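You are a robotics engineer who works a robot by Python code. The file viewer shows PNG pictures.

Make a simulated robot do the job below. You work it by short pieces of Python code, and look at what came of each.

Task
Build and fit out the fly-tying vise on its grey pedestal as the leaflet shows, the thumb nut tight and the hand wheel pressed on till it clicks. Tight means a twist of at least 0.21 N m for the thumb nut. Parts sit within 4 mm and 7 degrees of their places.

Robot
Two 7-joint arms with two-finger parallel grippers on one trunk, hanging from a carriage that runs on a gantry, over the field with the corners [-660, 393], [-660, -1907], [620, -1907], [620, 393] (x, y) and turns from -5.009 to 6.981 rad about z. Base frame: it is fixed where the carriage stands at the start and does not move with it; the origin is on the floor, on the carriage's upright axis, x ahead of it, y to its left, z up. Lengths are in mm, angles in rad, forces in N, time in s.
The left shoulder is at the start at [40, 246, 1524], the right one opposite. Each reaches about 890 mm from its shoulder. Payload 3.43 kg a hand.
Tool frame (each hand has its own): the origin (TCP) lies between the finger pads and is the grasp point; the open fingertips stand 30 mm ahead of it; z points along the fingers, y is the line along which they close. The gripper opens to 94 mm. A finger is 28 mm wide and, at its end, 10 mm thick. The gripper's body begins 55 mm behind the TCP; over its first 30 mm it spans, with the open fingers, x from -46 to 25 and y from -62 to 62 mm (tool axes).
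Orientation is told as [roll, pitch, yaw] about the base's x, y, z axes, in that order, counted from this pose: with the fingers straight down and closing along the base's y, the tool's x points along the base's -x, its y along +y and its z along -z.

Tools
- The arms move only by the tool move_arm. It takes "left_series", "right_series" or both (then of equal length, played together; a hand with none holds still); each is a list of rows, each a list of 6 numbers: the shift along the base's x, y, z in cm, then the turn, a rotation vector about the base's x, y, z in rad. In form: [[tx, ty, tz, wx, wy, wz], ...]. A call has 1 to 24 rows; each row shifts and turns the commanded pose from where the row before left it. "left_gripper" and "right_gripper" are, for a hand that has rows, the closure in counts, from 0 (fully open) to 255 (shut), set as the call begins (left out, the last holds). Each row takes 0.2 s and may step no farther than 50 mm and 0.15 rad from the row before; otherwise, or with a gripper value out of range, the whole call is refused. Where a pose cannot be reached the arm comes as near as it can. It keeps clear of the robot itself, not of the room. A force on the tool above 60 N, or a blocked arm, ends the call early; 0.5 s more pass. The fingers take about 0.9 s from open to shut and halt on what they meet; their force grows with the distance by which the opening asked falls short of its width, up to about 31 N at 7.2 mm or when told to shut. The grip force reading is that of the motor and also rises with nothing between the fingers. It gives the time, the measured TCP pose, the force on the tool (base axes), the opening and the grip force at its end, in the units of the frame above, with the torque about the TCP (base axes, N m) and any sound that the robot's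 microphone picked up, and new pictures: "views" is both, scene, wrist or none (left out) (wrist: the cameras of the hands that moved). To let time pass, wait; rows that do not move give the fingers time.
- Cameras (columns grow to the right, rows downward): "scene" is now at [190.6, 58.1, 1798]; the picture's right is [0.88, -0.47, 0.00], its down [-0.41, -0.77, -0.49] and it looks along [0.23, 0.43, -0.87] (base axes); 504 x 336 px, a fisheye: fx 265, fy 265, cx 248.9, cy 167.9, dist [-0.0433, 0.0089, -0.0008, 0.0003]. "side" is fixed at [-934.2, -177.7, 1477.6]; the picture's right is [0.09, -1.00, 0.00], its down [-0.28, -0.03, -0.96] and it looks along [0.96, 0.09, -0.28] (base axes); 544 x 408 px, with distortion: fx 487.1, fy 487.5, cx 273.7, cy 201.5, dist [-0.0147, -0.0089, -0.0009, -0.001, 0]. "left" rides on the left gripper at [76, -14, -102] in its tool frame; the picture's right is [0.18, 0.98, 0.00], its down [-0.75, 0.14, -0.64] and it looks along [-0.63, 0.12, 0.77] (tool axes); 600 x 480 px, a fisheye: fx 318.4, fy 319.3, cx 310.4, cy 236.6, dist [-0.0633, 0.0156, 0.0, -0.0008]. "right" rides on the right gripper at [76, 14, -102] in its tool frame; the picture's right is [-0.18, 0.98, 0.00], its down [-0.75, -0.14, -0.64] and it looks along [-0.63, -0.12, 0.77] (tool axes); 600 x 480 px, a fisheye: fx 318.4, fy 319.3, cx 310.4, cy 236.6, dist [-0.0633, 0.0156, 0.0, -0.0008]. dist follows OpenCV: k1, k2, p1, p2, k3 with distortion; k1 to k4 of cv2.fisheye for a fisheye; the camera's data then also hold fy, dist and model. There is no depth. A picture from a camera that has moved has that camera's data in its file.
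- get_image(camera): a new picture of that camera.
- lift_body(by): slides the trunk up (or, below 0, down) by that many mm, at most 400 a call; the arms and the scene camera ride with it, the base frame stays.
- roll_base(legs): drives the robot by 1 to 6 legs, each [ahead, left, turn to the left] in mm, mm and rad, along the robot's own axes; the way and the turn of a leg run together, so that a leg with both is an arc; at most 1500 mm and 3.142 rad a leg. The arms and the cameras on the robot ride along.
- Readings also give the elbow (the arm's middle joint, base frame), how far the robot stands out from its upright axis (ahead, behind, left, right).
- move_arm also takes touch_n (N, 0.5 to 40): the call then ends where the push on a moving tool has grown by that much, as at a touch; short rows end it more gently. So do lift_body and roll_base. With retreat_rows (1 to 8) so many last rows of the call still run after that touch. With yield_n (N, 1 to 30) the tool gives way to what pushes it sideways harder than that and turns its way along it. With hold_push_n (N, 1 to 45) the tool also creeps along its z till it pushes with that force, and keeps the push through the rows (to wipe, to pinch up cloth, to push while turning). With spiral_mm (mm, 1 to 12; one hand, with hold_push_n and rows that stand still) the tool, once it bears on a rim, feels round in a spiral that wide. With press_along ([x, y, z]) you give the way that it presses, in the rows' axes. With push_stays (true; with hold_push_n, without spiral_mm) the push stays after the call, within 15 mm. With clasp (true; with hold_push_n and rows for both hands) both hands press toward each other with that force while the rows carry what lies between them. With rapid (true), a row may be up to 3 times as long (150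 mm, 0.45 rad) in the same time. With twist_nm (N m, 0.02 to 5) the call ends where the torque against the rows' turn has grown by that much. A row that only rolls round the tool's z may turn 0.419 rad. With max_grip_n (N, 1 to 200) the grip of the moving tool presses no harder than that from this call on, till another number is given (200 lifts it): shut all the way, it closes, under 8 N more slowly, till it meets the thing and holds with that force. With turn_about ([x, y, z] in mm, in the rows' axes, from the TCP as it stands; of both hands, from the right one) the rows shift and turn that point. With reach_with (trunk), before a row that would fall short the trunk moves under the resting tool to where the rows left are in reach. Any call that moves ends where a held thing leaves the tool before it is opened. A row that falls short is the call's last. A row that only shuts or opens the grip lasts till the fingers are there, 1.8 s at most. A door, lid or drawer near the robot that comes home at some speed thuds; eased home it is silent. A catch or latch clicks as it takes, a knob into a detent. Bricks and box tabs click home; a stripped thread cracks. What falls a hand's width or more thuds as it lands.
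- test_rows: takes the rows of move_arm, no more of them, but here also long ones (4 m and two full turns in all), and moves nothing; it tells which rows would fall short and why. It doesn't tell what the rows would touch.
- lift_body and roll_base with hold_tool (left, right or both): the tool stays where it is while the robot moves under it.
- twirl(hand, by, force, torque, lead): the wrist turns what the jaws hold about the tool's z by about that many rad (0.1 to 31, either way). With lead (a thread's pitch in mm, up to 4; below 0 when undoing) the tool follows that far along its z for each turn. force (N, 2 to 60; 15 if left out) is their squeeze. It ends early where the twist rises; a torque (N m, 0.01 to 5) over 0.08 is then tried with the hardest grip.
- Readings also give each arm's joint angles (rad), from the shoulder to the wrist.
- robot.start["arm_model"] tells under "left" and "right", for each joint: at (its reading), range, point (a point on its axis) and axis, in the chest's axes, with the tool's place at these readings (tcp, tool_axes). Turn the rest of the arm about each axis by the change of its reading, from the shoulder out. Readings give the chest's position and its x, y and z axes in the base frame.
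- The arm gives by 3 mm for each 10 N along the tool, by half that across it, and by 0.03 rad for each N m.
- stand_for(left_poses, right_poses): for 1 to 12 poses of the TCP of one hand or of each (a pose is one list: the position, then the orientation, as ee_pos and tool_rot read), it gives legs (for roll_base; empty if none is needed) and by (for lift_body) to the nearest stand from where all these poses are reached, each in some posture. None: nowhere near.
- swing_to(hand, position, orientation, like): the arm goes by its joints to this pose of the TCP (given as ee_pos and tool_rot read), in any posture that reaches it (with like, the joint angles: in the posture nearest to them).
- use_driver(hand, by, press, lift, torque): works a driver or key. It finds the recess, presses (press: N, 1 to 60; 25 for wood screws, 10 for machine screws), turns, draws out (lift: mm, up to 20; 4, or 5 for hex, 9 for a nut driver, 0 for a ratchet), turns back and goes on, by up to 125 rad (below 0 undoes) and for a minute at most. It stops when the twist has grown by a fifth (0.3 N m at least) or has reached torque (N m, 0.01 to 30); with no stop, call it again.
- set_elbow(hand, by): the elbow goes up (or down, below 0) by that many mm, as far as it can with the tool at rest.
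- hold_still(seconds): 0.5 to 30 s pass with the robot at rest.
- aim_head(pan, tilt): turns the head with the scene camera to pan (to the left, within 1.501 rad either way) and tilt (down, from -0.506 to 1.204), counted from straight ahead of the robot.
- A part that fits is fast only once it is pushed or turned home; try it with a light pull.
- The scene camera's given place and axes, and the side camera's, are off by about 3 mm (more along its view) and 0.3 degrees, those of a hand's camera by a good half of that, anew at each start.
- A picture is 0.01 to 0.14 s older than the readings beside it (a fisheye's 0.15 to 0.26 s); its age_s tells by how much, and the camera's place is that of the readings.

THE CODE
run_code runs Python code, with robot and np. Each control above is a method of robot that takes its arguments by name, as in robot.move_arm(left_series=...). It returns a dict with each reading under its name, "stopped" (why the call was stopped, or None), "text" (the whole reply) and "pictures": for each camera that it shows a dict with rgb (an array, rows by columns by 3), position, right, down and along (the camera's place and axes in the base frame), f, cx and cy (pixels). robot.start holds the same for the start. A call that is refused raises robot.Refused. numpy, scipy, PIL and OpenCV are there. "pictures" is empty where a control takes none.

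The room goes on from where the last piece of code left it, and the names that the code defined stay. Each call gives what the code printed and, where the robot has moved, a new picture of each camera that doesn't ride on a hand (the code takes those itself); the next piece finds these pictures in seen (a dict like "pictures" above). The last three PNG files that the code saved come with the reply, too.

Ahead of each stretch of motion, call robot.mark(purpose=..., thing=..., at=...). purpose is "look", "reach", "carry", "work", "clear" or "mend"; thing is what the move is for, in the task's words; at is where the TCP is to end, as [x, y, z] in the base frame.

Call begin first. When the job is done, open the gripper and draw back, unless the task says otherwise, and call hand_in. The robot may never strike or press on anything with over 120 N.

Request:
begin()

```text
The code runs in /workdir/runs/start0.
clock: 0.0
left_ee_pos: [315.8, 421.5, 1200.5]
left_tool_rot: [-0.001, 0.0, -0.001]
left_wrist_force: [1.0, 0.4, -0.1]
left_wrist_torque: [0.03, 0.0, 0.0]
left_opening: 93.8
left_grip_force: 0.0
left_joint angles: [0.744, 1.506, -0.915, 2.197, -1.459, -0.138, 2.236]
left_elbow: [86.5, 583.9, 1505.2]
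right_ee_pos: [532.9, 3.3, 1154.7]
right_tool_rot: [0.0, 0.0, -0.001]
right_wrist_force: [0.0, 0.2, -1.4]
right_wrist_torque: [-0.02, -0.01, 0.03]
right_opening: 94.1
right_grip_force: 0.0
right_joint angles: [0.501, -0.232, -0.419, 1.374, 0.033, -1.922, 0.445]
right_elbow: [220.0, -156.1, 1251.2]
trunk travel left (down, up): [-677.0, 104.0]
robot x, y, heading: [-0.9, 0.4, -0.002]
stands out: [585.0, 94.0, 655.0, 315.0]
chest position: [0.3, 0.5, 1523.2]
chest axes: [[1.0, 0.0, 0.0], [0.0, 1.0, 0.0], [0.0, 0.0, 1.0]]
head pan, tilt: [1.086, 1.063]
at 0 s; pictures: scene, side
```

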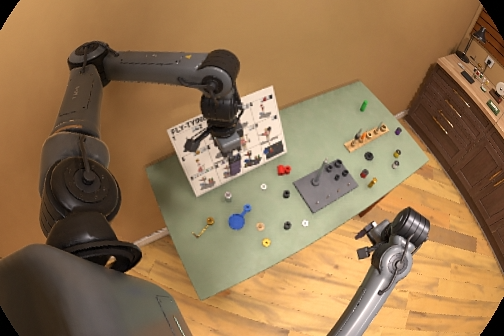

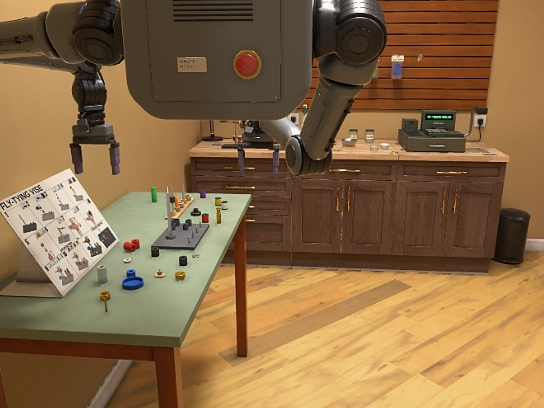

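```python
from PIL import Image
import cv2, json
print(robot.start.keys())
P={}
for c in ['scene','side','left','right']:
    r=robot.get_image(camera=c)
    p=r['pictures'][c]
    P[c]=p
    print(c,{k:v for k,v in p.items() if k!='rgb'})
    Image.fromarray(p['rgb']).save(f'{c}0.png')
def up(img,box,s,name):
    im=Image.fromarray(img).crop(box)
    im=im.resize((im.width*s,im.height*s),Image.LANCZOS); im.save(name)
up(P['scene']['rgb'],(140,70,440,310),4,'s.png')
up(P['left']['rgb'],(0,0,600,480),2,'l.png')
up(P['right']['rgb'],(0,0,600,480),2,'r.png')
print(robot.start['arm_model'])
```

```text
dict_keys(['stopped', 'text', 'clock', 'left_ee_pos', 'left_tool_rot', 'left_wrist_force', 'left_wrist_torque', 'left_opening', 'left_grip_force', 'left_joint angles', 'left_elbow', 'right_ee_pos', 'right_tool_rot', 'right_wrist_force', 'right_wrist_torque', 'right_opening', 'right_grip_force', 'right_joint angles', 'right_elbow', 'trunk travel left (down, up)', 'robot x, y, heading', 'stands out', 'chest position', 'chest axes', 'head pan, tilt', 'pictures', 'arm_model'])
scene {'position': array([ 190.6,   58.1, 1798. ]), 'right': array([ 0.8847, -0.4661,  0.    ]), 'down': array([-0.4071, -0.7727, -0.4871]), 'along': array([ 0.227 ,  0.4309, -0.8733]), 'f': 265.0, 'cx': 248.9, 'cy': 167.9, 'fy': 265.0, 'dist': array([-0.0433,  0.0089, -0.0008,  0.0003]), 'model': 'fisheye', 'age_s': 0.178}
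side {'position': array([-934.2, -177.7, 1477.6]), 'right': array([ 0.0895, -0.996 ,  0.    ]), 'down': array([-0.2814, -0.0253, -0.9592]), 'along': array([ 0.9554,  0.0859, -0.2826]), 'f': 487.1, 'cx': 273.7, 'cy': 201.5, 'fy': 487.5, 'dist': array([-0.0147, -0.0089, -0.0009, -0.001 ,  0.    ]), 'model': 'radial', 'age_s': 0.044}
left {'position': array([ 241.4,  407.3, 1301.8]), 'right': array([-1.829e-01,  9.831e-01,  7.000e-04]), 'down': array([0.7542, 0.1399, 0.6417]), 'along': array([ 0.6307,  0.118 , -0.767 ]), 'f': 318.4, 'cx': 310.4, 'cy': 236.6, 'fy': 319.3, 'dist': array([-0.0633,  0.0156,  0.    , -0.0008]), 'model': 'fisheye', 'age_s': 0.205}
right {'position': array([ 456.1,   17. , 1256.7]), 'right': array([1.844e-01, 9.828e-01, 7.000e-04]), 'down': array([ 0.7527, -0.1417,  0.6429]), 'along': array([ 0.632 , -0.1181, -0.7659]), 'f': 318.4, 'cx': 310.4, 'cy': 236.6, 'fy': 319.3, 'dist': array([-0.0633,  0.0156,  0.    , -0.0008]), 'model': 'fisheye', 'age_s': 0.194}
{'left': {'at': [0.74386, 1.50674, -0.91508, 2.19667, -1.45997, -0.13806, 2.23629], 'range': [[-1.15192, 2.96706], [-0.40143, 2.56563], [-2.56563, 2.56563], [0.03491, 2.51327], [-1.46608, 1.46608], [-2.00713, 2.00713], [-3.00197, 3.00197]], 'point': [[40.0, 173.2, 0.0], [40.0, 246.2, 0.0], [44.4, 347.6, -4.8], [85.5, 582.7, -21.2], [323.2, 430.0, -56.5], [316.6, 421.5, -133.9], [316.6, 421.5, -188.9]], 'axis': [[0.0, -1.0, 0.0], [0.7358, 0.0, 0.6772], [-0.0434, -0.9979, 0.0471], [-0.1711, -0.039, -0.9845], [-0.6117, -0.7791, 0.1372], [-0.7865, 0.6175, -0.0001], [-0.0003, -0.0002, 1.0]], 'slides': [False, False, False, False, False, False, False], 'tcp': [316.7, 421.6, -323.9], 'tool_axes': [[-1.0, 0.0001, -0.0003], [0.0001, 1.0, 0.0002], [0.0003, 0.0002, -1.0]]}, 'right': {'at': [0.50021, -0.23178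, -0.41958, 1.37375, 0.03299, -1.92091, 0.44488], 'range': [[-1.15192, 2.96706], [-0.40143, 2.56563], [-2.56563, 2.56563], [0.03491, 2.51327], [-1.46608, 1.46608], [-2.00713, 2.00713], [-3.00197, 3.00197]], 'point': [[40.0, -173.2, 0.0], [40.0, -246.2, 0.0], [87.4, -222.8, -86.8], [221.8, -156.0, -273.1], [467.3, -28.6, -205.4], [533.6, 3.0, -178.6], [533.6, 3.0, -233.6]], 'axis': [[0.0, -1.0, 0.0], [-0.8775, 0.0, -0.4796], [0.4667, 0.2297, -0.8541], [0.4581, -0.8889, 0.0113], [0.3096, 0.1476, -0.9394], [0.4304, -0.9026, 0.0], [0.0, 0.0, -1.0]], 'slides': [False, False, False, False, False, False, False], 'tcp': [533.6, 3.0, -368.6], 'tool_axes': [[-1.0, 0.0, 0.0], [0.0, 1.0, 0.0], [0.0, 0.0, -1.0]]}}
at 0 s; pictures: s.png, l.png, r.png
```

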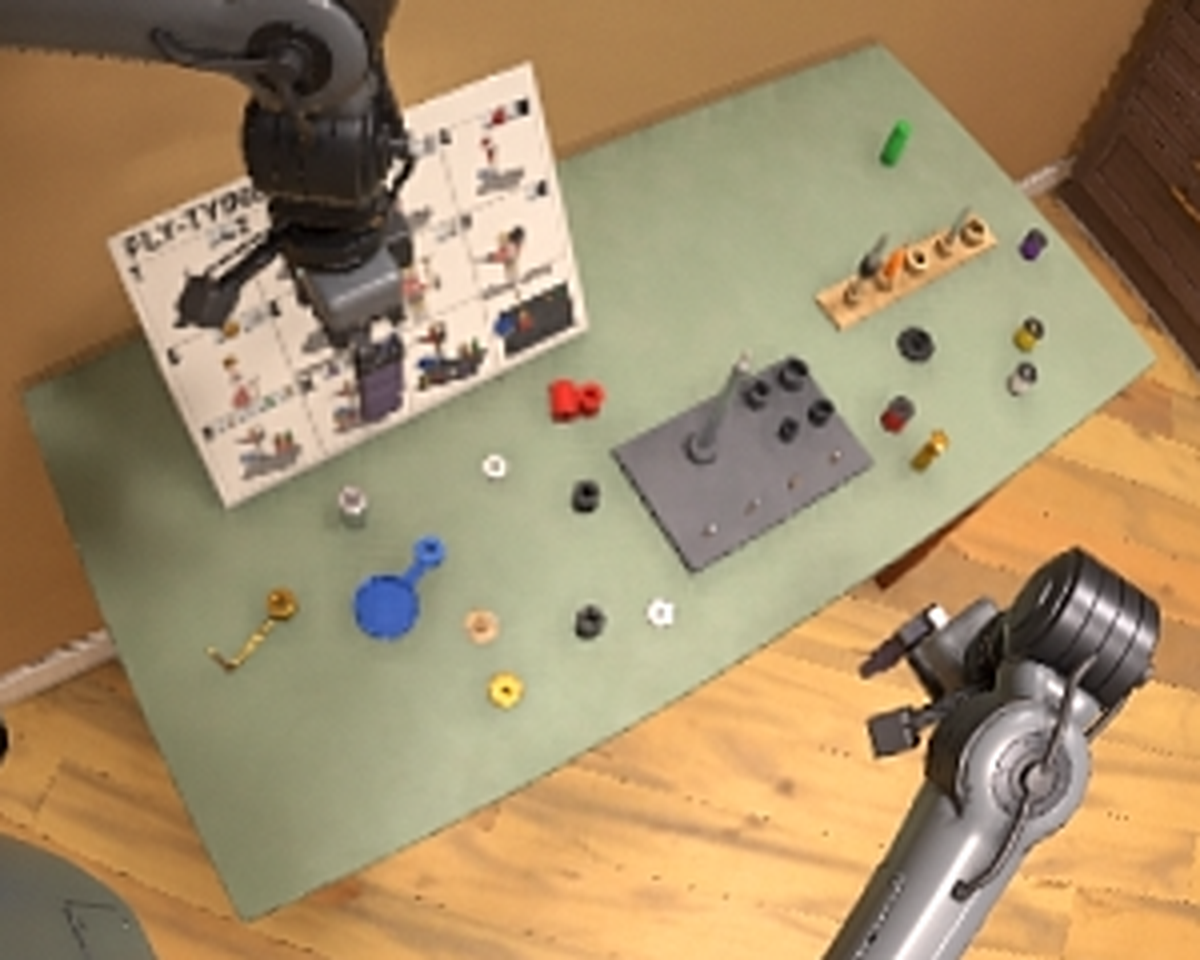

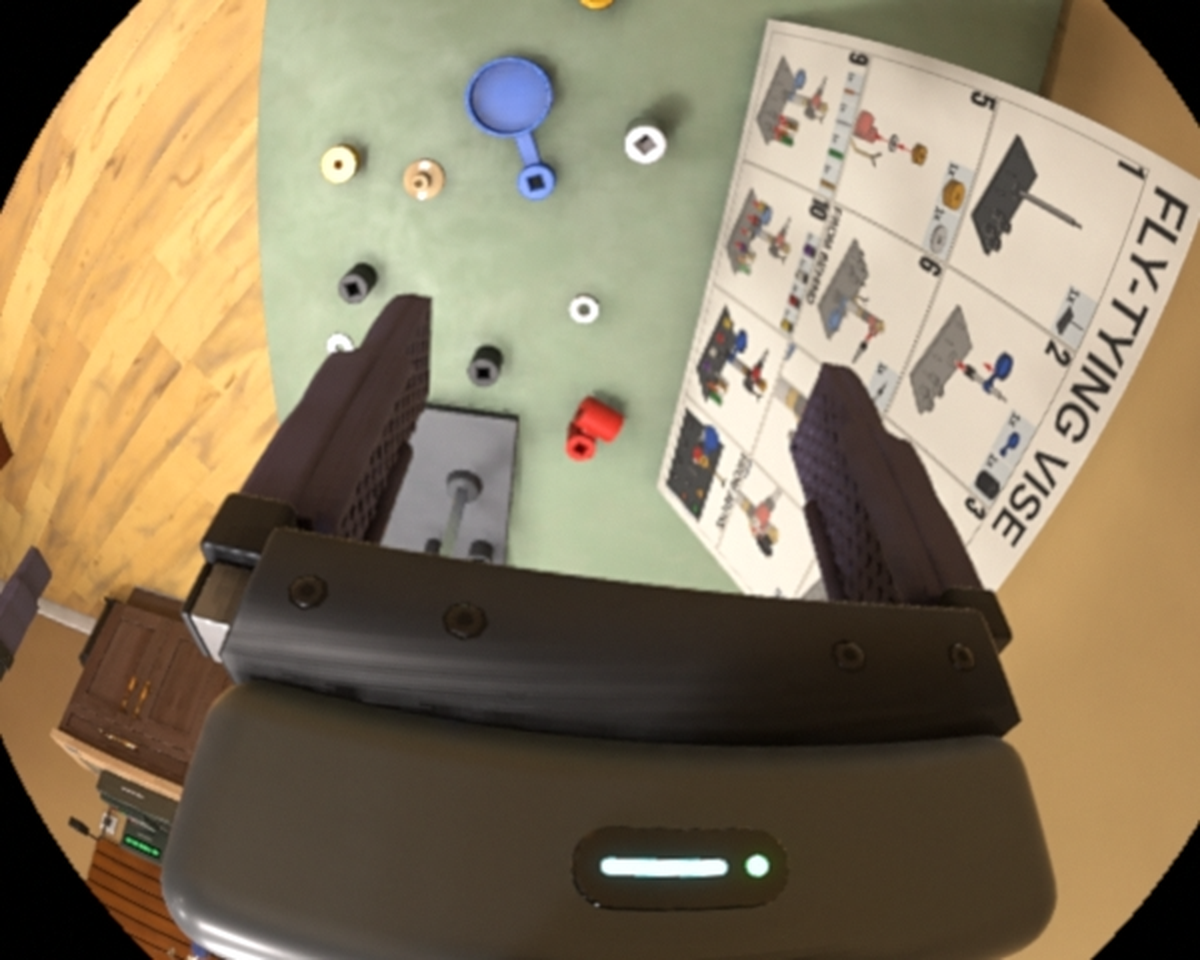

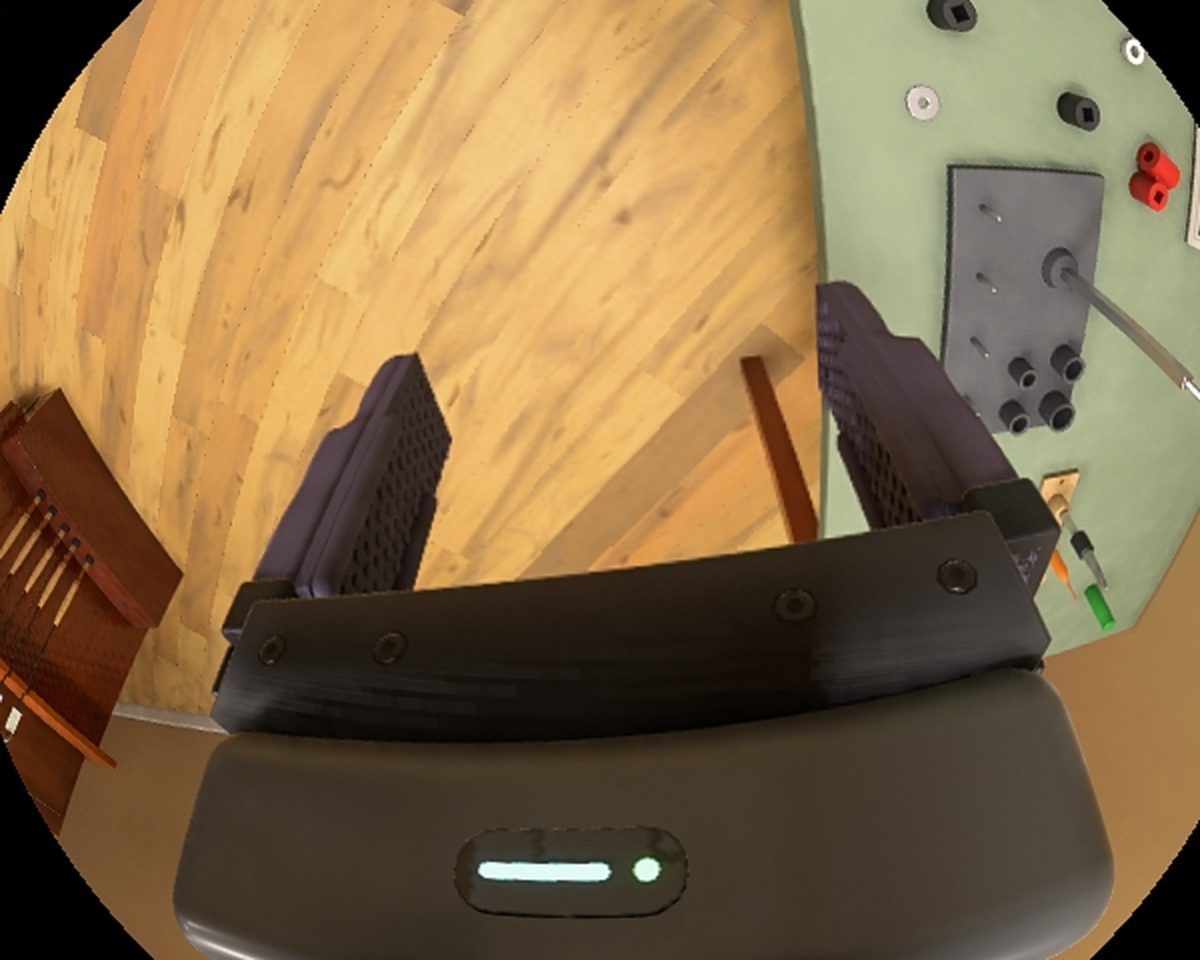

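```python
src=r'''
import numpy as np, cv2
from PIL import Image, ImageDraw
from scipy.spatial.transform import Rotation as Rot
np.set_printoptions(precision=1,suppress=True,linewidth=160)
def camR(p):
    return np.array([p['right'],p['down'],p['along']],float).T
def KD(p):
    return np.array([[p['f'],0,p['cx']],[0,p.get('fy',p['f']),p['cy']],[0,0,1.]]),np.array(p['dist'],float)
def ray(p,u,v):
    K,D=KD(p)
    if p['model']=='fisheye':
        x=(u-K[0,2])/K[0,0]; y=(v-K[1,2])/K[1,1]
        td=np.hypot(x,y); t=td
        for i in range(20):
            t=td/(1+D[0]*t**2+D[1]*t**4+D[2]*t**6+D[3]*t**8)
        d=np.array([x/max(td,1e-9)*np.sin(t),y/max(td,1e-9)*np.sin(t),np.cos(t)])
    else:
        q=cv2.undistortPoints(np.array([[[u,v]]],float),K,D)[0,0]
        d=np.array([q[0],q[1],1.]); d/=np.linalg.norm(d)
    d=camR(p)@d
    return np.array(p['position'],float),d/np.linalg.norm(d)
def proj(p,X):
    X=np.asarray(X,float); sh=X.shape
    c=(X.reshape(-1,3)-np.array(p['position']))@camR(p)
    K,D=KD(p)
    if p['model']=='fisheye':
        r=np.hypot(c[:,0],c[:,1]); t=np.arctan2(r,c[:,2])
        td=t*(1+D[0]*t**2+D[1]*t**4+D[2]*t**6+D[3]*t**8)
        s=td/np.maximum(r,1e-9)
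        uv=np.stack([K[0,0]*c[:,0]*s+K[0,2],K[1,1]*c[:,1]*s+K[1,2]],1)
    else:
        uv=cv2.projectPoints(c,np.zeros(3),np.zeros(3),K,D)[0][:,0]
    return uv.reshape(sh[:-1]+(2,))
def onz(p,u,v,z):
    o,d=ray(p,u,v); return o+d*(z-o[2])/d[2]
def tri(obs):
    A=np.zeros((3,3));b=np.zeros(3);rs=[]
    for p,u,v in obs:
        o,d=ray(p,u,v); M=np.eye(3)-np.outer(d,d); A+=M;b+=M@o; rs.append((o,M))
    X=np.linalg.solve(A,b)
    return X,[round(float(np.linalg.norm(M@(X-o))),2) for o,M in rs]
def plane_view(p,O,U,V,w,h,s=2,img=None):
    # picture of plane O+u*U+v*V, u in 0..w, v in 0..h, s px/mm
    uu,vv=np.meshgrid((np.arange(int(w*s))+.5)/s,(np.arange(int(h*s))+.5)/s)
    X=np.array(O,float)+uu[...,None]*np.array(U,float)+vv[...,None]*np.array(V,float)
    m=proj(p,X).astype(np.float32)
    return cv2.remap(p['rgb'] if img is None else img,m[...,0],m[...,1],cv2.INTER_CUBIC)
def top_view(p,x0,x1,y0,y1,z,s=2,grid=None):
    im=plane_view(p,[x0,y1,z],[1,0,0],[0,-1,0],x1-x0,y1-y0,s)
    if grid:
        im=np.ascontiguousarray(im)
        for x in np.arange(np.ceil(x0/grid)*grid,x1,grid):
            cv2.line(im,(int((x-x0)*s),0),(int((x-x0)*s),8),(255,0,0),1); cv2.putText(im,str(int(x)),(int((x-x0)*s)-12,20),0,0.4,(255,0,0),1)
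            for y in np.arange(np.ceil(y0/grid)*grid,y1,grid):
                cv2.circle(im,(int((x-x0)*s),int((y1-y)*s)),1,(255,0,0),-1)
        for y in np.arange(np.ceil(y0/grid)*grid,y1,grid):
            cv2.line(im,(0,int((y1-y)*s)),(8,int((y1-y)*s)),(255,0,0),1); cv2.putText(im,str(int(y)),(10,int((y1-y)*s)+4),0,0.4,(255,0,0),1)
    return im
def save(im,name): Image.fromarray(im).save(name)
def crop(p,box,s,name=None,grid=10,pts=None):
    img=p['rgb'] if isinstance(p,dict) else p
    x0,y0,x1,y1=[int(b) for b in box]
    im=Image.fromarray(img).crop((x0,y0,x1,y1)); im=np.array(im.resize((im.width*s,im.height*s),Image.BICUBIC))
    if grid:
        for x in range(-(-x0//grid)*grid,x1,grid):
            X=int((x-x0+.5)*s); cv2.line(im,(X,0),(X,6),(255,0,255),1); cv2.putText(im,str(x),(X-10,17),0,0.35,(255,0,255),1)
        for y in range(-(-y0//grid)*grid,y1,grid):
            Y=int((y-y0+.5)*s); cv2.line(im,(0,Y),(6,Y),(255,0,255),1); cv2.putText(im,str(y),(8,Y+4),0,0.35,(255,0,255),1)
    if pts is not None:
        for u,v in np.asarray(pts).reshape(-1,2):
            cv2.circle(im,(int((u-x0+.5)*s),int((v-y0+.5)*s)),1,(0,255,255),-1)
    if name: save(im,name)
    return im
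R0=np.diag([-1.,1,-1])
def rpy2R(rpy): return Rot.from_euler('xyz',rpy).as_matrix()@R0
def R2rpy(R): return Rot.from_matrix(R@R0.T).as_euler('xyz')
'''
open('lib.py','w').write(src)
exec(src)
S,SD,L,Rr=P['scene'],P['side'],P['left'],P['right']
def sc(u,v): return (S,140+u/4-.5,70+v/4-.5)
def lf(u,v): return (L,u/2-.25,v/2-.25)
def rt(u,v): return (Rr,u/2-.25,v/2-.25)
print('washer1',tri([sc(495,466),lf(584,309),rt(1134,50)]))
print('washer2',tri([sc(660,612),rt(923,103)]))
print('ped corner',tri([sc(613,452),lf(518,415),rt(1104,175)]))
print('leaf bl',tri([sc(227,507),lf(768,19)]))
print('leaf br',tri([sc(587,328),lf(658,486)]))
print('leaf tl',tri([sc(108,240),(SD,0,203)]))
print('leaf tr',tri([sc(531,62),(SD,69,168)]))
print('table fl',tri([sc(247,921),(SD,181,338)]))
print('table fr',tri([sc(1156,360),(SD,251,194)]))
print('stem top',tri([sc(746,355),(SD,168,186)]))
crop(SD,(0,150,270,350),5,'sd.png',grid=20)
```

```text
washer1 (array([447.9, 419.3, 857.2]), [4.59, 3.22, 3.69])
washer2 (array([517. , 220.2, 833.1]), [1.83, 1.83])
ped corner (array([557.3, 378.4, 860. ]), [2.31, 1.47, 1.02])
leaf bl (array([197.8, 498.9, 868.5]), [4.12, 4.12])
leaf br (array([605. , 510. , 871.6]), [1.9, 1.9])
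leaf tl (array([ 193.7,  637.6, 1125. ]), [7.68, 7.68])
leaf tr (array([ 607.4,  659.1, 1122.5]), [3.12, 3.12])
table fl (array([ 43.8, 132. , 849.5]), [3.92, 3.92])
table fr (array([1260.4,  134. ,  861.4]), [6.92, 6.92])
stem top (array([ 629.4,  328.6, 1061.1]), [5.03, 5.03])
at 0 s; pictures: sd.png
```

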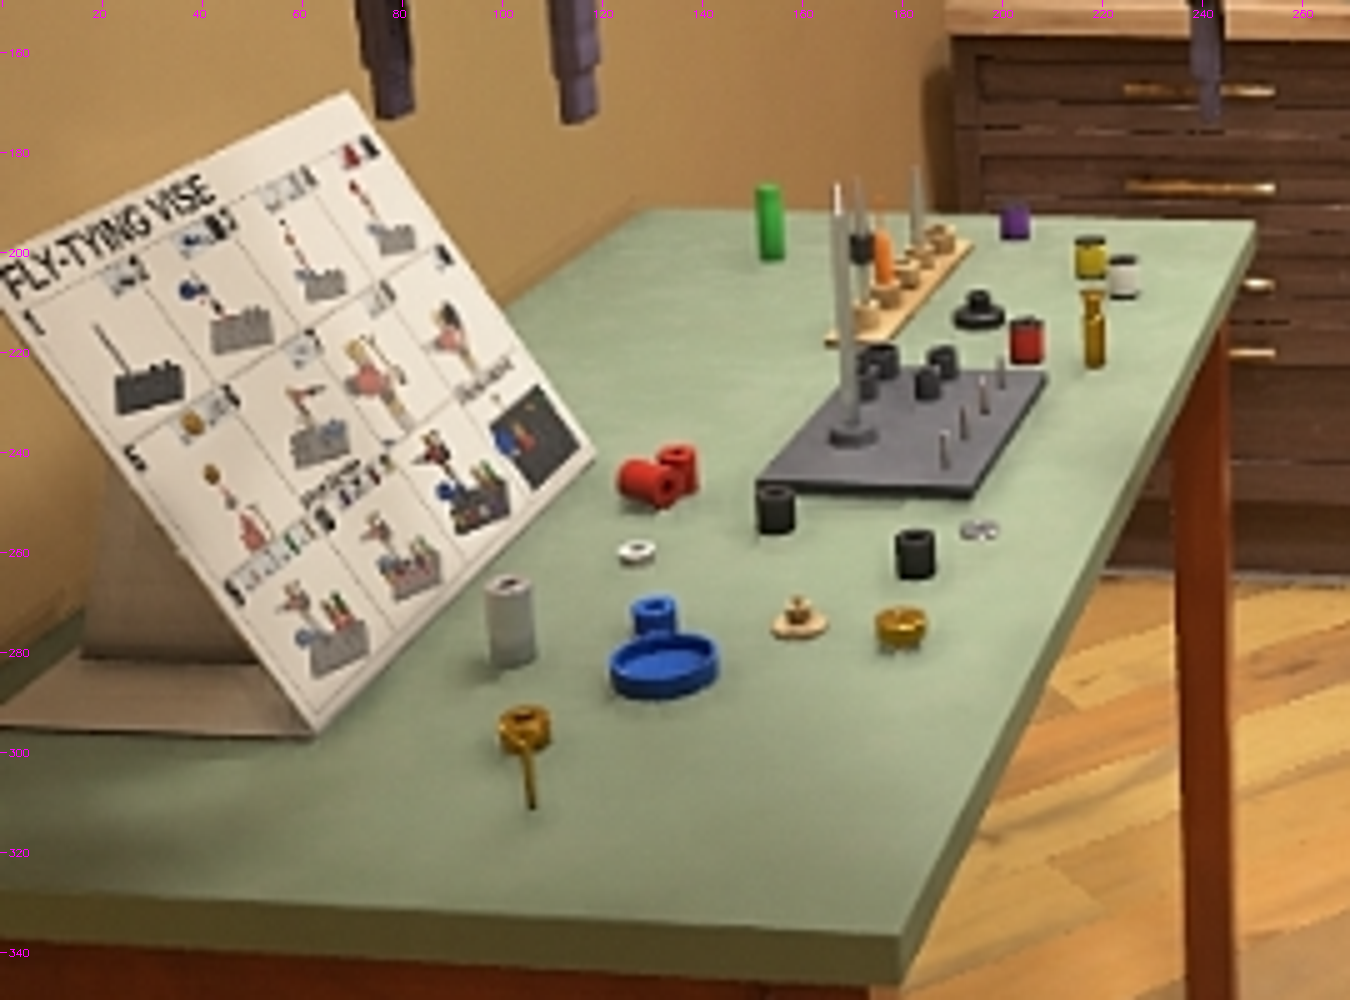

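```python
O=np.array([195,645,1125.]); U=np.array([410,12,0.]);U/=np.linalg.norm(U); V=np.array([3,-146,-257.]);V/=np.linalg.norm(V)
save(plane_view(L,O-U*15-V*15,U,V,450,330,3),'a.png')
save(top_view(S,0,1300,100,760,850,1.2,grid=100),'b.png')
```

```text
at 0 s; pictures: a.png, b.png
```

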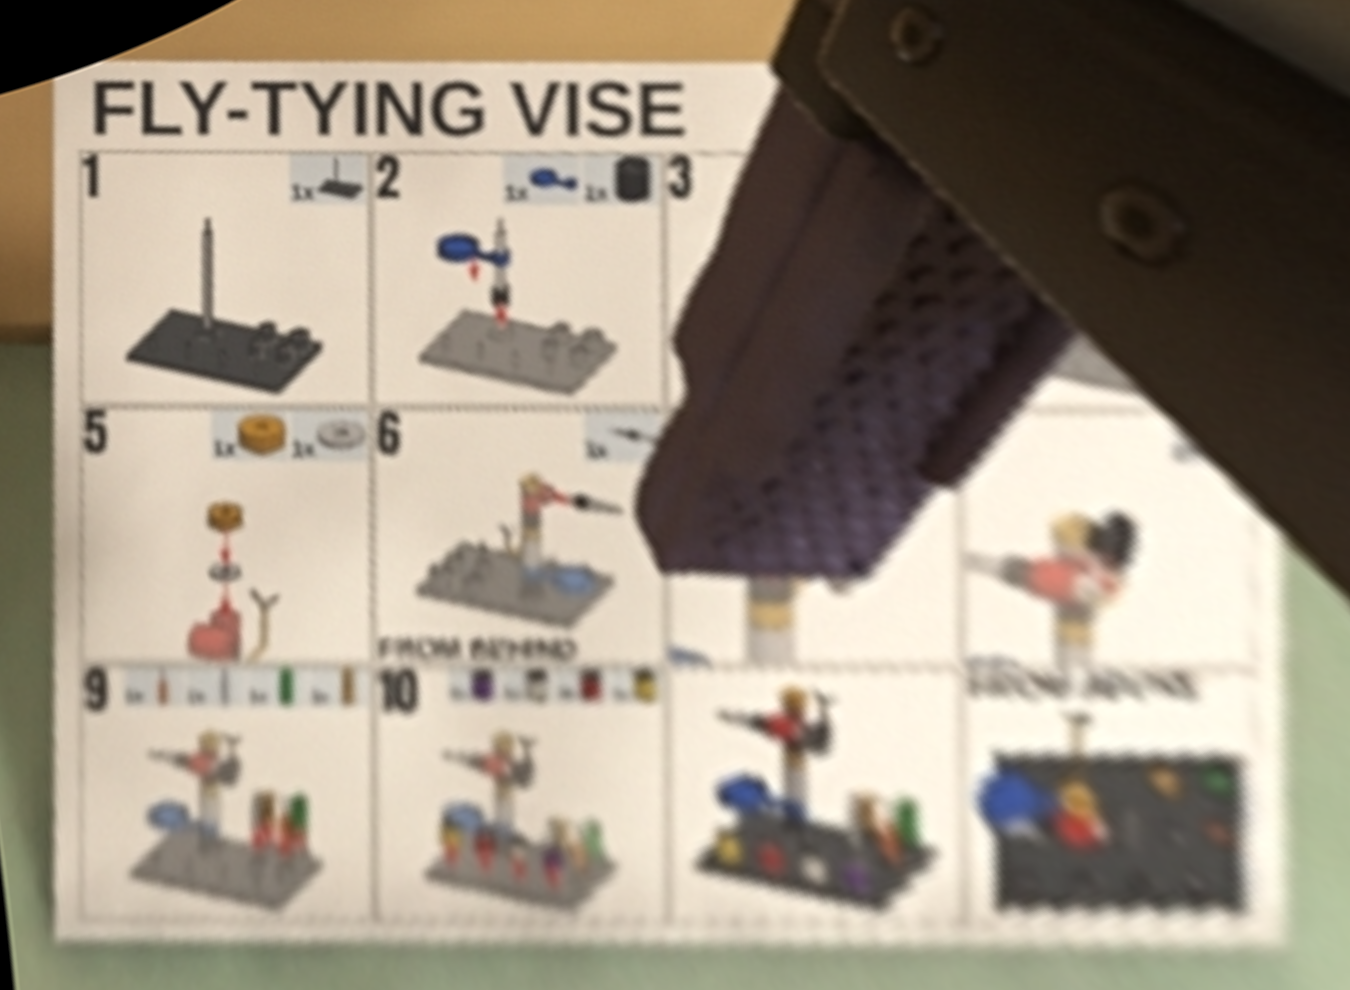

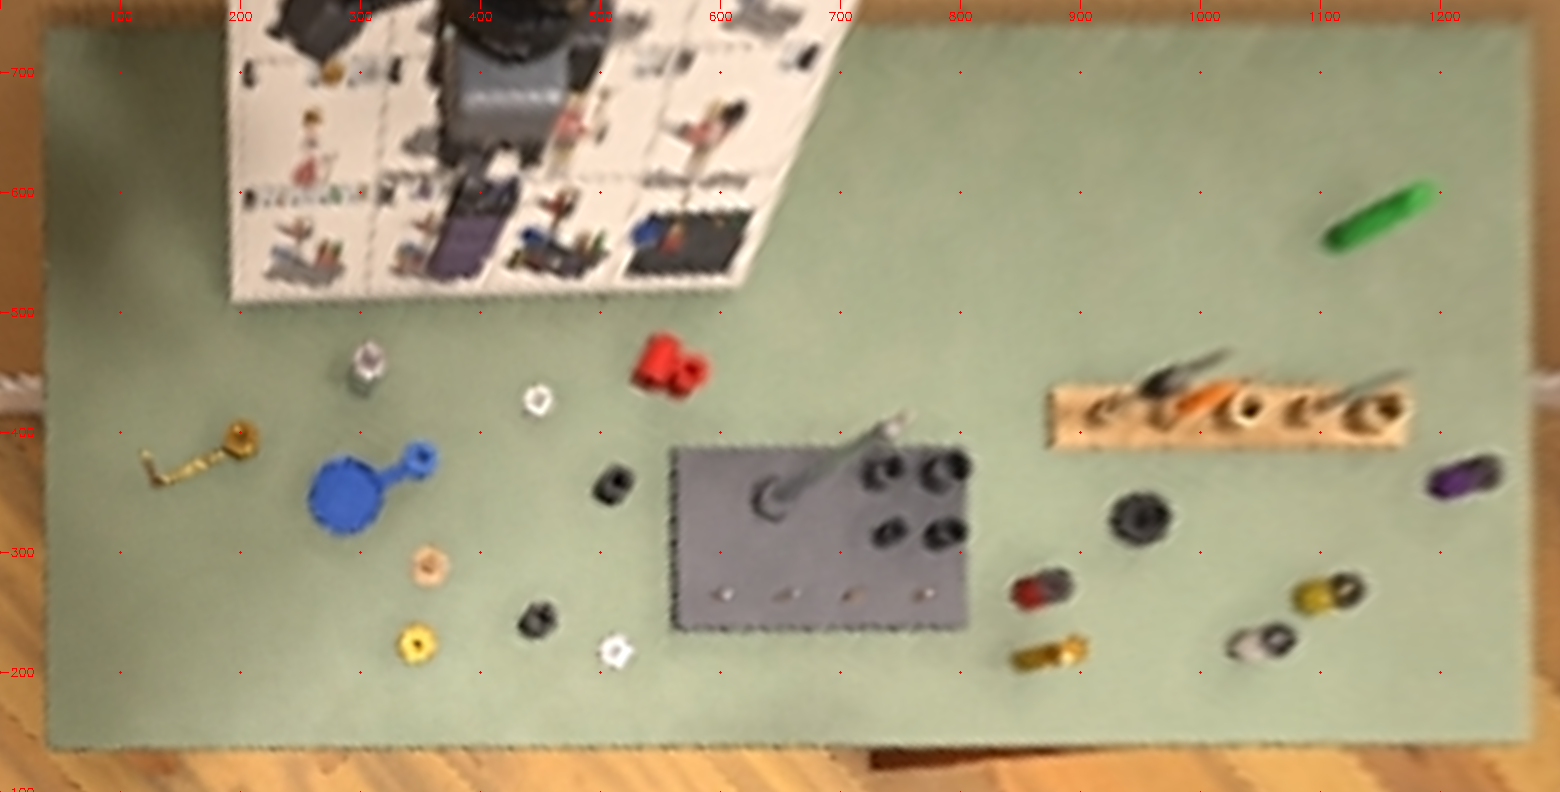

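```python
src2=r'''
from scipy.optimize import least_squares
AM=robot.start['arm_model']
def fk(hand,q,chest=None,A=None,pts=False):
    m=AM[hand]; R=np.eye(3); t=np.zeros(3); Ps=[]
    for i in range(7):
        p=np.array(m['point'][i]); a=np.array(m['axis'][i]); a=a/np.linalg.norm(a)
        Ps.append(R@p+t)
        Ri=Rot.from_rotvec(a*(q[i]-m['at'][i])).as_matrix()
        t=t+R@(p-Ri@p); R=R@Ri
    pos=R@np.array(m['tcp'])+t; Rt=R@np.array(m['tool_axes']).T
    Ps=np.array(Ps)
    if chest is not None:
        pos=A@pos+chest; Rt=A@Rt; Ps=Ps@A.T+chest
    return (pos,Rt,Ps) if pts else (pos,Rt)
def Rz(a): return Rot.from_rotvec([0,0,a]).as_matrix()
def Rx(a): return Rot.from_rotvec([a,0,0]).as_matrix()
def Ry(a): return Rot.from_rotvec([0,a,0]).as_matrix()
def ik(hand,pos,R,chest,A,q0,w=1.0):
    rg=np.array(AM[hand]['range']); lo=rg[:,0]+.03; hi=rg[:,1]-.03
    mid=rg.mean(1); half=(rg[:,1]-rg[:,0])/2
    q0=np.clip(q0,lo+1e-3,hi-1e-3)
    def f(q):
        p,Rt=fk(hand,q,chest,A)
        return np.r_[p-pos,300*Rot.from_matrix(Rt@R.T).as_rotvec(),w*(q-q0),1.0*((q-mid)/half)**4]
    s=least_squares(f,q0,bounds=(lo,hi),max_nfev=60)
    return s.x,np.linalg.norm(s.fun[:6])
def down(yaw): return Rz(yaw)@R0
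'''
open('lib2.py','w').write(src2); exec(src2)
np.set_printoptions(precision=2,suppress=True,linewidth=160)
qL=np.array(robot.start['left_joint angles']); qR=np.array(robot.start['right_joint angles'])
h=np.pi/2
for (by,cz) in [(-30,1523),(0,1423),(60,1423)]:
    ch=np.array([610,by,cz]); A=Rz(h); print(ch)
    for nm,hand,pos,R in [('spacer','left',[510,355,870],down(h)),('cradle','left',[200,395,870],down(h)),('stem','left',[635,340,1090],down(h)),('jaws','left',[920,420,960],down(h-.6)),
       ('ins','left',[560,320,1020],Ry(-h)@down(h)),('ins2','left',[560,320,1020],Ry(-h)@down(0)),('ins3','left',[560,320,1020],Ry(-h)@down(np.pi)),
       ('green','right',[1110,560,920],down(h)),('wheel','right',[945,325,870],down(h)),('press','right',[690,320,1020],Ry(h)@down(h)),('press','right',[690,320,1020],Ry(h)@down(0)),('press','right',[690,320,1020],Ry(h)@down(np.pi)),('pin','right',[600,265,890],down(h))]:
        q,e=ik(hand,np.array(pos),R,ch,A,qL if hand=='left' else qL*0+np.array([0.5,0.6,-0.4,1.5,0,-1,0]))
        print(nm,hand,round(e,1),q,fk(hand,q,ch,A,True)[2][3].round())
```

```text
[ 610  -30 1523]
spacer left 0.0 [ 0.64  0.33 -1.36  1.15 -0.98 -0.7   2.08] [ 284.  212. 1261.]
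cradle left 0.0 [ 0.67  0.77 -1.33  0.99 -0.87 -0.27  1.62] [ 151.  181. 1320.]
stem left 12.3 [ 1.17  0.13 -1.63  1.57 -1.44 -0.38  2.97] [ 349.  322. 1389.]
jaws left 115.9 [ 0.58 -0.37 -1.01  0.76 -0.58 -1.07  1.02] [ 512.  191. 1275.]
ins left 0.0 [ 0.31  0.58 -1.    1.24 -0.75  0.84  1.62] [ 201.  117. 1244.]
ins2 left 0.0 [ 0.44  0.66 -1.33  1.31 -0.31  0.91  0.34] [ 181.  140. 1267.]
ins3 left 0.0 [ 0.21  0.42 -0.63  1.11 -1.18  0.65  2.89] [ 242.  101. 1219.]
green right 27.0 [ 0.83  0.33  0.29  0.18 -0.   -1.01 -0.43] [ 974.  264. 1330.]
wheel right 0.0 [-0.14  0.09  0.22  1.42 -0.42 -1.28  0.19] [ 893.   -6. 1185.]
press right 0.0 [ 0.22  0.48 -0.65  1.1  -1.21  0.71  1.29] [ 995.  103. 1227.]
press right 0.0 [ 0.72  0.68 -1.96  1.28  0.52  0.94 -2.24] [1046.  187. 1304.]
press right 0.0 [ 0.31  0.62 -0.98  1.23 -0.8   0.88  0.01] [1031.  115. 1251.]
pin right 0.0 [-0.07 -0.01 -0.78  1.41  0.3  -1.36  0.49] [ 829.    8. 1184.]
[ 610    0 1423]
spacer left 0.0 [ 0.77  0.46 -1.43  1.58 -1.29 -0.7   2.55] [ 242.  265. 1199.]
cradle left 0.0 [ 0.66  1.04 -1.21  1.48 -1.06 -0.37  1.83] [  87.  170. 1273.]
stem left 66.4 [ 1.38  0.2  -1.63  1.74 -1.44 -0.12  2.97] [ 328.  372. 1358.]
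jaws left 101.1 [ 0.85 -0.37 -1.23  0.85 -1.15 -0.85  1.77] [ 514.  276. 1230.]
ins left 0.0 [ 0.14  0.76 -0.82  1.74 -0.66  0.63  1.85] [ 146.   96. 1168.]
ins2 left 0.0 [ 0.31  0.86 -1.12  1.76 -0.38  0.68  0.42] [ 125.  127. 1197.]
ins3 left 23.4 [-0.07  0.3  -0.15  1.52 -1.44  0.34  2.97] [ 268.   49. 1097.]
green right 0.0 [ 0.56  0.28  0.39  0.88 -0.23 -1.5  -0.25] [ 962.  236. 1165.]
wheel right 0.0 [-0.27 -0.08  0.29  1.86  0.02 -1.58 -0.32] [ 838.  -20. 1089.]
press right 0.0 [-0.03  0.63 -0.44  1.68 -1.06  0.58  1.67] [1045.   61. 1141.]
press right 0.0 [ 0.56  0.97 -1.51  1.77 -0.05  0.77 -2.56] [1118.  158. 1240.]
press right 0.0 [ 0.09  0.79 -0.72  1.73 -0.74  0.68  0.24] [1083.   85. 1173.]
pin right 0.0 [-0.06  0.14 -0.95  1.79  0.34 -1.65  0.61] [ 877.   37. 1083.]
[ 610   60 1423]
spacer left 0.0 [ 0.7   0.5  -1.47  1.75 -1.32 -0.79  2.67] [ 228.  304. 1187.]
cradle left 0.0 [ 0.52  1.16 -1.18  1.68 -0.98 -0.42  1.88] [  65.  191. 1288.]
stem left 98.9 [ 1.26  0.27 -1.57  1.89 -1.44 -0.22  2.97] [ 303.  418. 1319.]
jaws left 91.0 [ 0.82 -0.37 -1.31  0.95 -1.22 -0.84  1.94] [ 515.  328. 1221.]
ins left 0.0 [ 0.01  0.85 -0.85  1.88 -0.55  0.6   1.83] [ 125.  124. 1182.]
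ins2 left 0.0 [ 0.19  0.93 -1.13  1.89 -0.32  0.63  0.36] [ 109.  156. 1205.]
ins3 left 19.0 [-0.26  0.3  -0.1   1.7  -1.44  0.31  2.97] [ 268.   46. 1101.]
green right 0.0 [ 0.36  0.2   0.5   1.2  -0.17 -1.62 -0.37] [ 938.  242. 1125.]
wheel right 0.0 [-0.11  0.95 -0.49  1.9  -1.19 -0.78  1.87] [1123.  105. 1212.]
press right 0.0 [-0.2   0.71 -0.44  1.83 -0.96  0.57  1.66] [1066.   76. 1156.]
press right 0.0 [ 0.4   1.04 -1.44  1.89 -0.09  0.71 -2.68] [1132.  182. 1241.]
press right 0.0 [-0.05  0.89 -0.76  1.87 -0.62  0.66  0.23] [1105.  112. 1191.]
pin right 0.0 [-0.09  0.24 -1.1   1.89  0.37 -1.64  0.75] [ 909.   84. 1087.]
at 0 s; pictures: none, as the robot has not moved
```

```python
def ikm(hand,pos,R,ch,A,n=4):
    rg=np.array(AM[hand]['range']); best=None
    seeds=[[0.5,0.1,-0.4,1.4,0,-1.7,0.4],[0.7,0.6,-1.2,1.5,-1,-0.7,1.9],[0.3,0.2,0.3,1.4,0,-1.5,-1.0],[0.3,0.7,-0.8,1.4,-0.6,0.7,0.5]]
    for s in seeds[:n]:
        q,e=ik(hand,np.array(pos,float),R,ch,A,np.array(s),w=0.05)
        mg=np.min(np.minimum(q-rg[:,0],rg[:,1]-q))
        sc_=(e>1,-mg if e<=1 else e)
        if best is None or sc_<best[0]: best=(sc_,q,e,mg)
    return best[1:]
for (by,cz) in [(-60,1523),(20,1523),(-20,1470)]:
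    ch=np.array([610,by,cz]); A=Rz(h); print(ch)
    for nm,hand,pos,R in [('spacer','left',[510,355,870],down(h)),('cradle','left',[200,395,870],down(h)),('stem','left',[635,340,1100],down(h)),('stem','left',[635,340,1100],down(0.5)),('stemR','right',[635,340,1100],down(h)),('stemR','right',[635,340,1100],down(2.5)),
       ('green','right',[1110,560,920],down(h)),('jaws','right',[920,420,960],Rx(h)@down(h))]:
        q,e,mg=ikm(hand,pos,R,ch,A)
        print(nm,hand,round(e,1),round(mg,2),q,fk(hand,q,ch,A,True)[2][3].round())
```

```text
[ 610  -60 1523]
spacer left 0.0 0.59 [ 0.35  0.19 -0.73  1.07 -0.85 -1.07  1.45] [ 320.  118. 1215.]
cradle left 0.0 0.63 [ 0.22  0.23  0.23  0.96 -0.48 -1.2   0.17] [ 279.   82. 1210.]
stem left 0.0 0.09 [ 0.22 -0.07 -0.75  1.7   0.3  -1.92  0.47] [ 408.   76. 1200.]
stem left 0.0 0.34 [ 1.51  0.04 -2.01  1.6  -1.13 -0.07  2.06] [ 379.  318. 1491.]
stemR right 0.0 0.07 [ 0.15 -0.01 -0.65  1.8   0.25 -1.94  0.41] [ 836.   57. 1192.]
stemR right 0.0 0.34 [ 1.52  0.18 -2.02  1.71 -1.12 -0.11  2.16] [ 889.  317. 1493.]
green right 47.2 0.14 [ 0.85  0.32  0.27  0.18 -0.   -1.   -0.41] [ 970.  239. 1334.]
jaws right 0.0 0.75 [-0.09  0.35 -0.54  1.09  0.66  0.48  0.64] [ 958.  -23. 1198.]
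[ 610   20 1523]
spacer left 0.0 0.67 [ 0.13  0.27 -0.7   1.36 -0.8  -1.17  1.46] [ 294.  126. 1197.]
cradle left 0.0 0.62 [ 0.5   0.87 -1.18  1.2  -0.85 -0.38  1.61] [ 123.  185. 1318.]
stem left 0.0 0.05 [ 0.08  0.02 -0.85  1.91  0.19 -1.95  0.67] [ 380.  106. 1186.]
stem left 0.0 0.33 [ 1.51  0.02 -2.03  1.83 -1.14 -0.17  2.29] [ 385.  398. 1489.]
stemR right 0.0 0.05 [-0.    0.09 -0.75  2.02  0.17 -1.96  0.59] [ 865.   82. 1184.]
stemR right 0.0 0.33 [ 1.52  0.17 -2.05  1.95 -1.13 -0.22  2.39] [ 885.  397. 1490.]
green right 0.0 0.41 [ 0.65  0.3   0.36  0.45 -0.02 -1.15 -0.45] [ 967.  276. 1285.]
jaws right 0.0 0.75 [-0.3   0.39 -0.51  1.25  0.71  0.53  0.62] [ 969.   -7. 1209.]
[ 610  -20 1470]
spacer left 0.0 0.46 [-0.03  0.05 -0.38  1.51 -0.34 -1.46  0.72] [ 357.   38. 1130.]
cradle left 0.0 0.6 [ 0.08  0.2   0.38  1.29 -0.85 -1.37  0.44] [ 286.   76. 1144.]
stem left 25.0 0.03 [ 0.1  -0.08 -0.7   1.91  0.   -1.98  0.7 ] [ 412.   77. 1138.]
stem left 0.0 0.35 [ 1.68  0.04 -2.02  1.83 -1.12 -0.01  2.26] [ 380.  359. 1492.]
stemR right 28.6 0.03 [ 0.03 -0.02 -0.6   2.01  0.   -1.98  0.6 ] [ 832.   55. 1132.]
stemR right 0.0 0.35 [ 1.68  0.18 -2.04  1.94 -1.12 -0.05  2.36] [ 890.  358. 1494.]
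green right 0.0 0.4 [ 0.75  0.31  0.31  0.44 -0.01 -1.24 -0.43] [ 970.  260. 1257.]
jaws right 0.0 0.76 [-0.27  0.49 -0.55  1.44  0.7   0.34  0.59] [1001.  -37. 1168.]
at 0 s; pictures: none, as the robot has not moved
```

```python
def lean(az,al):
    # fingers point to azimuth az, leaning al from straight down, camera on top
    z=np.array([np.sin(al)*np.cos(az),np.sin(al)*np.sin(az),-np.cos(al)])
    x=np.array([np.cos(al)*np.cos(az),np.cos(al)*np.sin(az),np.sin(al)])
    return np.array([x,np.cross(z,x),z]).T
def ikm(hand,pos,R,ch,A,n=6):
    rg=np.array(AM[hand]['range']); best=None
    seeds=[[0.5,0.1,-0.4,1.4,0,-1.2,-2.4],[0.7,0.6,-1.2,1.5,-1,-0.3,-1.2],[0.3,0.2,0.3,1.4,0,-1.0,2.5],[0.3,0.7,-0.8,1.4,-0.6,0.7,0.5],[0.5,0.1,-0.4,1.4,0,-1.7,0.4],[0.7,0.6,-1.2,1.5,-1,-0.7,1.9]]
    for s in seeds[:n]:
        q,e=ik(hand,np.array(pos,float),R,ch,A,np.array(s),w=0.05)
        mg=np.min(np.minimum(q-rg[:,0],rg[:,1]-q))
        sc_=(e>1,-mg if e<=1 else e)
        if best is None or sc_<best[0]: best=(sc_,q,e,mg)
    return best[1:]
al=np.radians(52)
for (by,cz) in [(-120,1523),(-200,1450),(-120,1450)]:
    ch=np.array([610,by,cz]); A=Rz(h); print(ch)
    for nm,hand,pos,R in [('spacer','left',[510,340,880],lean(h,al)),('cradle','left',[200,380,880],lean(h,al)),('stemtop','left',[635,325,1100],lean(h,al)),('stembot','left',[635,325,900],lean(h,al)),
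       ('stemtop0','left',[620,340,1100],lean(0,al)),('stembot0','left',[620,340,900],lean(0,al)),('read','left',[300,480,1020],lean(h,1.4)),('read','left',[500,480,1020],lean(h,1.4))]:
        q,e,mg=ikm(hand,pos,R,ch,A)
        print(nm,hand,round(e,1),round(mg,2),q,fk(hand,q,ch,A,True)[2][3].round())
```

```text
[ 610 -120 1523]
spacer left 0.0 0.74 [ 0.5   0.34 -1.76  1.15  0.67 -0.77 -1.87] [ 279.   73. 1231.]
cradle left 0.0 1.02 [ 0.39  0.79 -1.39  1.05  0.39 -0.19 -1.79] [ 145.   24. 1284.]
stemtop left 0.0 0.52 [ 1.01  0.24 -1.77  1.77 -0.73 -1.49 -0.66] [ 311.  202. 1339.]
stembot left 0.0 0.47 [ 0.53  0.07 -1.85  1.02  0.68 -0.95 -1.85] [ 371.   86. 1226.]
stemtop0 left 0.0 0.73 [ 1.11  0.6  -1.71  1.59 -0.46  0.2  -2.27] [ 199.  185. 1388.]
stembot0 left 0.0 0.6 [ 0.87  0.23 -1.96  0.82 -0.12  0.53 -2.36] [ 316.  169. 1296.]
read left 0.0 0.76 [ 0.28  0.59 -0.99  1.18  0.67 -0.08 -2.25] [ 197.   20. 1244.]
read left 0.0 0.5 [ 0.52  0.26 -1.48  1.02  0.96 -0.41 -2.23] [ 305.   88. 1233.]
[ 610 -200 1450]
spacer left 0.0 0.82 [ 0.7   0.42 -1.72  1.3   0.42 -0.87 -1.76] [ 255.   44. 1200.]
cradle left 0.0 1.12 [ 0.55  0.85 -1.33  1.15  0.18 -0.26 -1.78] [ 130.  -25. 1244.]
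stemtop left 0.0 0.59 [ 0.97  0.3  -1.44  1.74 -0.69 -1.42 -1.01] [ 295.  116. 1264.]
stembot left 0.0 0.55 [ 0.74  0.15 -1.78  1.19  0.4  -1.04 -1.71] [ 345.   64. 1194.]
stemtop0 left 0.0 0.82 [ 1.29  0.52 -1.69  1.43 -0.56  0.37 -2.18] [ 221.  136. 1361.]
stembot0 left 0.0 0.6 [ 1.02  0.2  -1.94  0.77 -0.24  0.63 -2.31] [ 324.  123. 1265.]
read left 0.0 0.86 [ 0.61  0.67 -1.28  1.18  0.61 -0.28 -2.04] [ 177.   11. 1222.]
read left 0.0 0.68 [ 0.65  0.28 -1.36  1.07  0.77 -0.47 -2.24] [ 299.   48. 1189.]
[ 610 -120 1450]
spacer left 0.0 0.71 [ 0.54  0.47 -1.72  1.47  0.75 -0.91 -2.06] [ 237.   78. 1177.]
cradle left 0.0 1.11 [ 0.4   1.   -1.35  1.4   0.33 -0.34 -1.81] [  96.    8. 1260.]
stemtop left 0.0 0.39 [ 0.87  0.34 -1.52  1.96 -0.44 -1.62 -1.18] [ 279.  173. 1239.]
stembot left 0.0 0.57 [ 0.65  0.17 -1.89  1.34  0.79 -1.15 -1.98] [ 335.  118. 1175.]
stemtop0 left 0.0 0.77 [ 1.18  0.66 -1.6   1.74 -0.59  0.16 -2.18] [ 179.  184. 1340.]
stembot0 left 0.0 0.64 [ 0.98  0.41 -1.89  1.19 -0.24  0.36 -2.36] [ 258.  184. 1263.]
read left 0.0 0.69 [ 0.49  0.82 -1.32  1.46  0.78 -0.36 -2.13] [ 137.   46. 1229.]
read left 0.0 0.5 [ 0.53  0.39 -1.4   1.36  0.97 -0.52 -2.43] [ 263.   88. 1172.]
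at 0 s; pictures: none, as the robot has not moved
```

```python
robot.mark(purpose='reach',thing='the vise parts on the table',at=[190,196,1200])
r=robot.roll_base(legs=[[385,-573,np.pi/2]])
print(r['text'])
r=robot.aim_head(pan=-0.1,tilt=1.15)
print(r['text'])
P1={}
for c in ['scene','left','right']:
    P1[c]=robot.get_image(camera=c)['pictures'][c]
save(top_view(P1['scene'],0,1300,100,760,850,1.2,grid=100),'a.png')
crop(P1['right'],(0,0,600,480),2,'r.png',grid=50)
crop(P1['left'],(0,0,600,480),2,'l.png',grid=50)
```

```text
clock: 4.4
left_ee_pos: [188.9, 192.5, 1200.3]
left_tool_rot: [0.001, 0.0, 1.576]
left_wrist_force: [0.0, 0.2, 0.2]
left_wrist_torque: [-0.01, 0.0, 0.02]
left_opening: 93.8
left_grip_force: 0.1
left_joint angles: [0.744, 1.506, -0.915, 2.197, -1.459, -0.138, 2.236]
left_elbow: [30.2, -37.9, 1503.2]
right_ee_pos: [606.4, 411.8, 1154.9]
right_tool_rot: [0.001, -0.001, 1.577]
right_wrist_force: [0.1, 0.7, 0.6]
right_wrist_torque: [0.03, -0.01, 0.02]
right_opening: 94.1
right_grip_force: 0.1
right_joint angles: [0.501, -0.232, -0.419, 1.374, 0.033, -1.922, 0.445]
right_elbow: [767.5, 101.4, 1252.0]
trunk travel left (down, up): [-677.0, 104.0]
robot x, y, heading: [612.0, -119.9, 1.578]
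stands out: [585.0, 94.0, 655.0, 315.0]
chest position: [611.4, -122.8, 1525.4]
chest axes: [[-0.0048, 1.0, 0.0], [-1.0, -0.0048, -0.0001], [-0.0001, 0.0, 1.0]]
head pan, tilt: [1.086, 1.063]
cut short: leg 1
clock: 6.2
left_ee_pos: [188.9, 192.6, 1200.3]
left_tool_rot: [0.001, 0.0, 1.576]
left_wrist_force: [-0.6, 0.3, 0.4]
left_wrist_torque: [0.01, -0.01, 0.0]
left_opening: 93.8
left_grip_force: 0.1
left_joint angles: [0.744, 1.506, -0.915, 2.197, -1.459, -0.138, 2.236]
left_elbow: [29.2, -38.6, 1502.5]
right_ee_pos: [606.5, 412.0, 1154.9]
right_tool_rot: [0.001, -0.001, 1.577]
right_wrist_force: [-0.5, 0.0, 0.7]
right_wrist_torque: [0.02, 0.0, -0.03]
right_opening: 94.1
right_grip_force: 0.1
right_joint angles: [0.501, -0.232, -0.419, 1.374, 0.033, -1.922, 0.445]
right_elbow: [767.7, 102.1, 1248.3]
trunk travel left (down, up): [-677.0, 104.0]
robot x, y, heading: [612.2, -119.8, 1.578]
stands out: [585.0, 94.0, 655.0, 315.0]
chest position: [611.5, -122.6, 1525.4]
chest axes: [[-0.005, 1.0, 0.0], [-1.0, -0.005, 0.0], [0.0, 0.0, 1.0]]
head pan, tilt: [-0.099, 1.148]
at 6 s; pictures: scene, side, a.png, r.png, l.png
```

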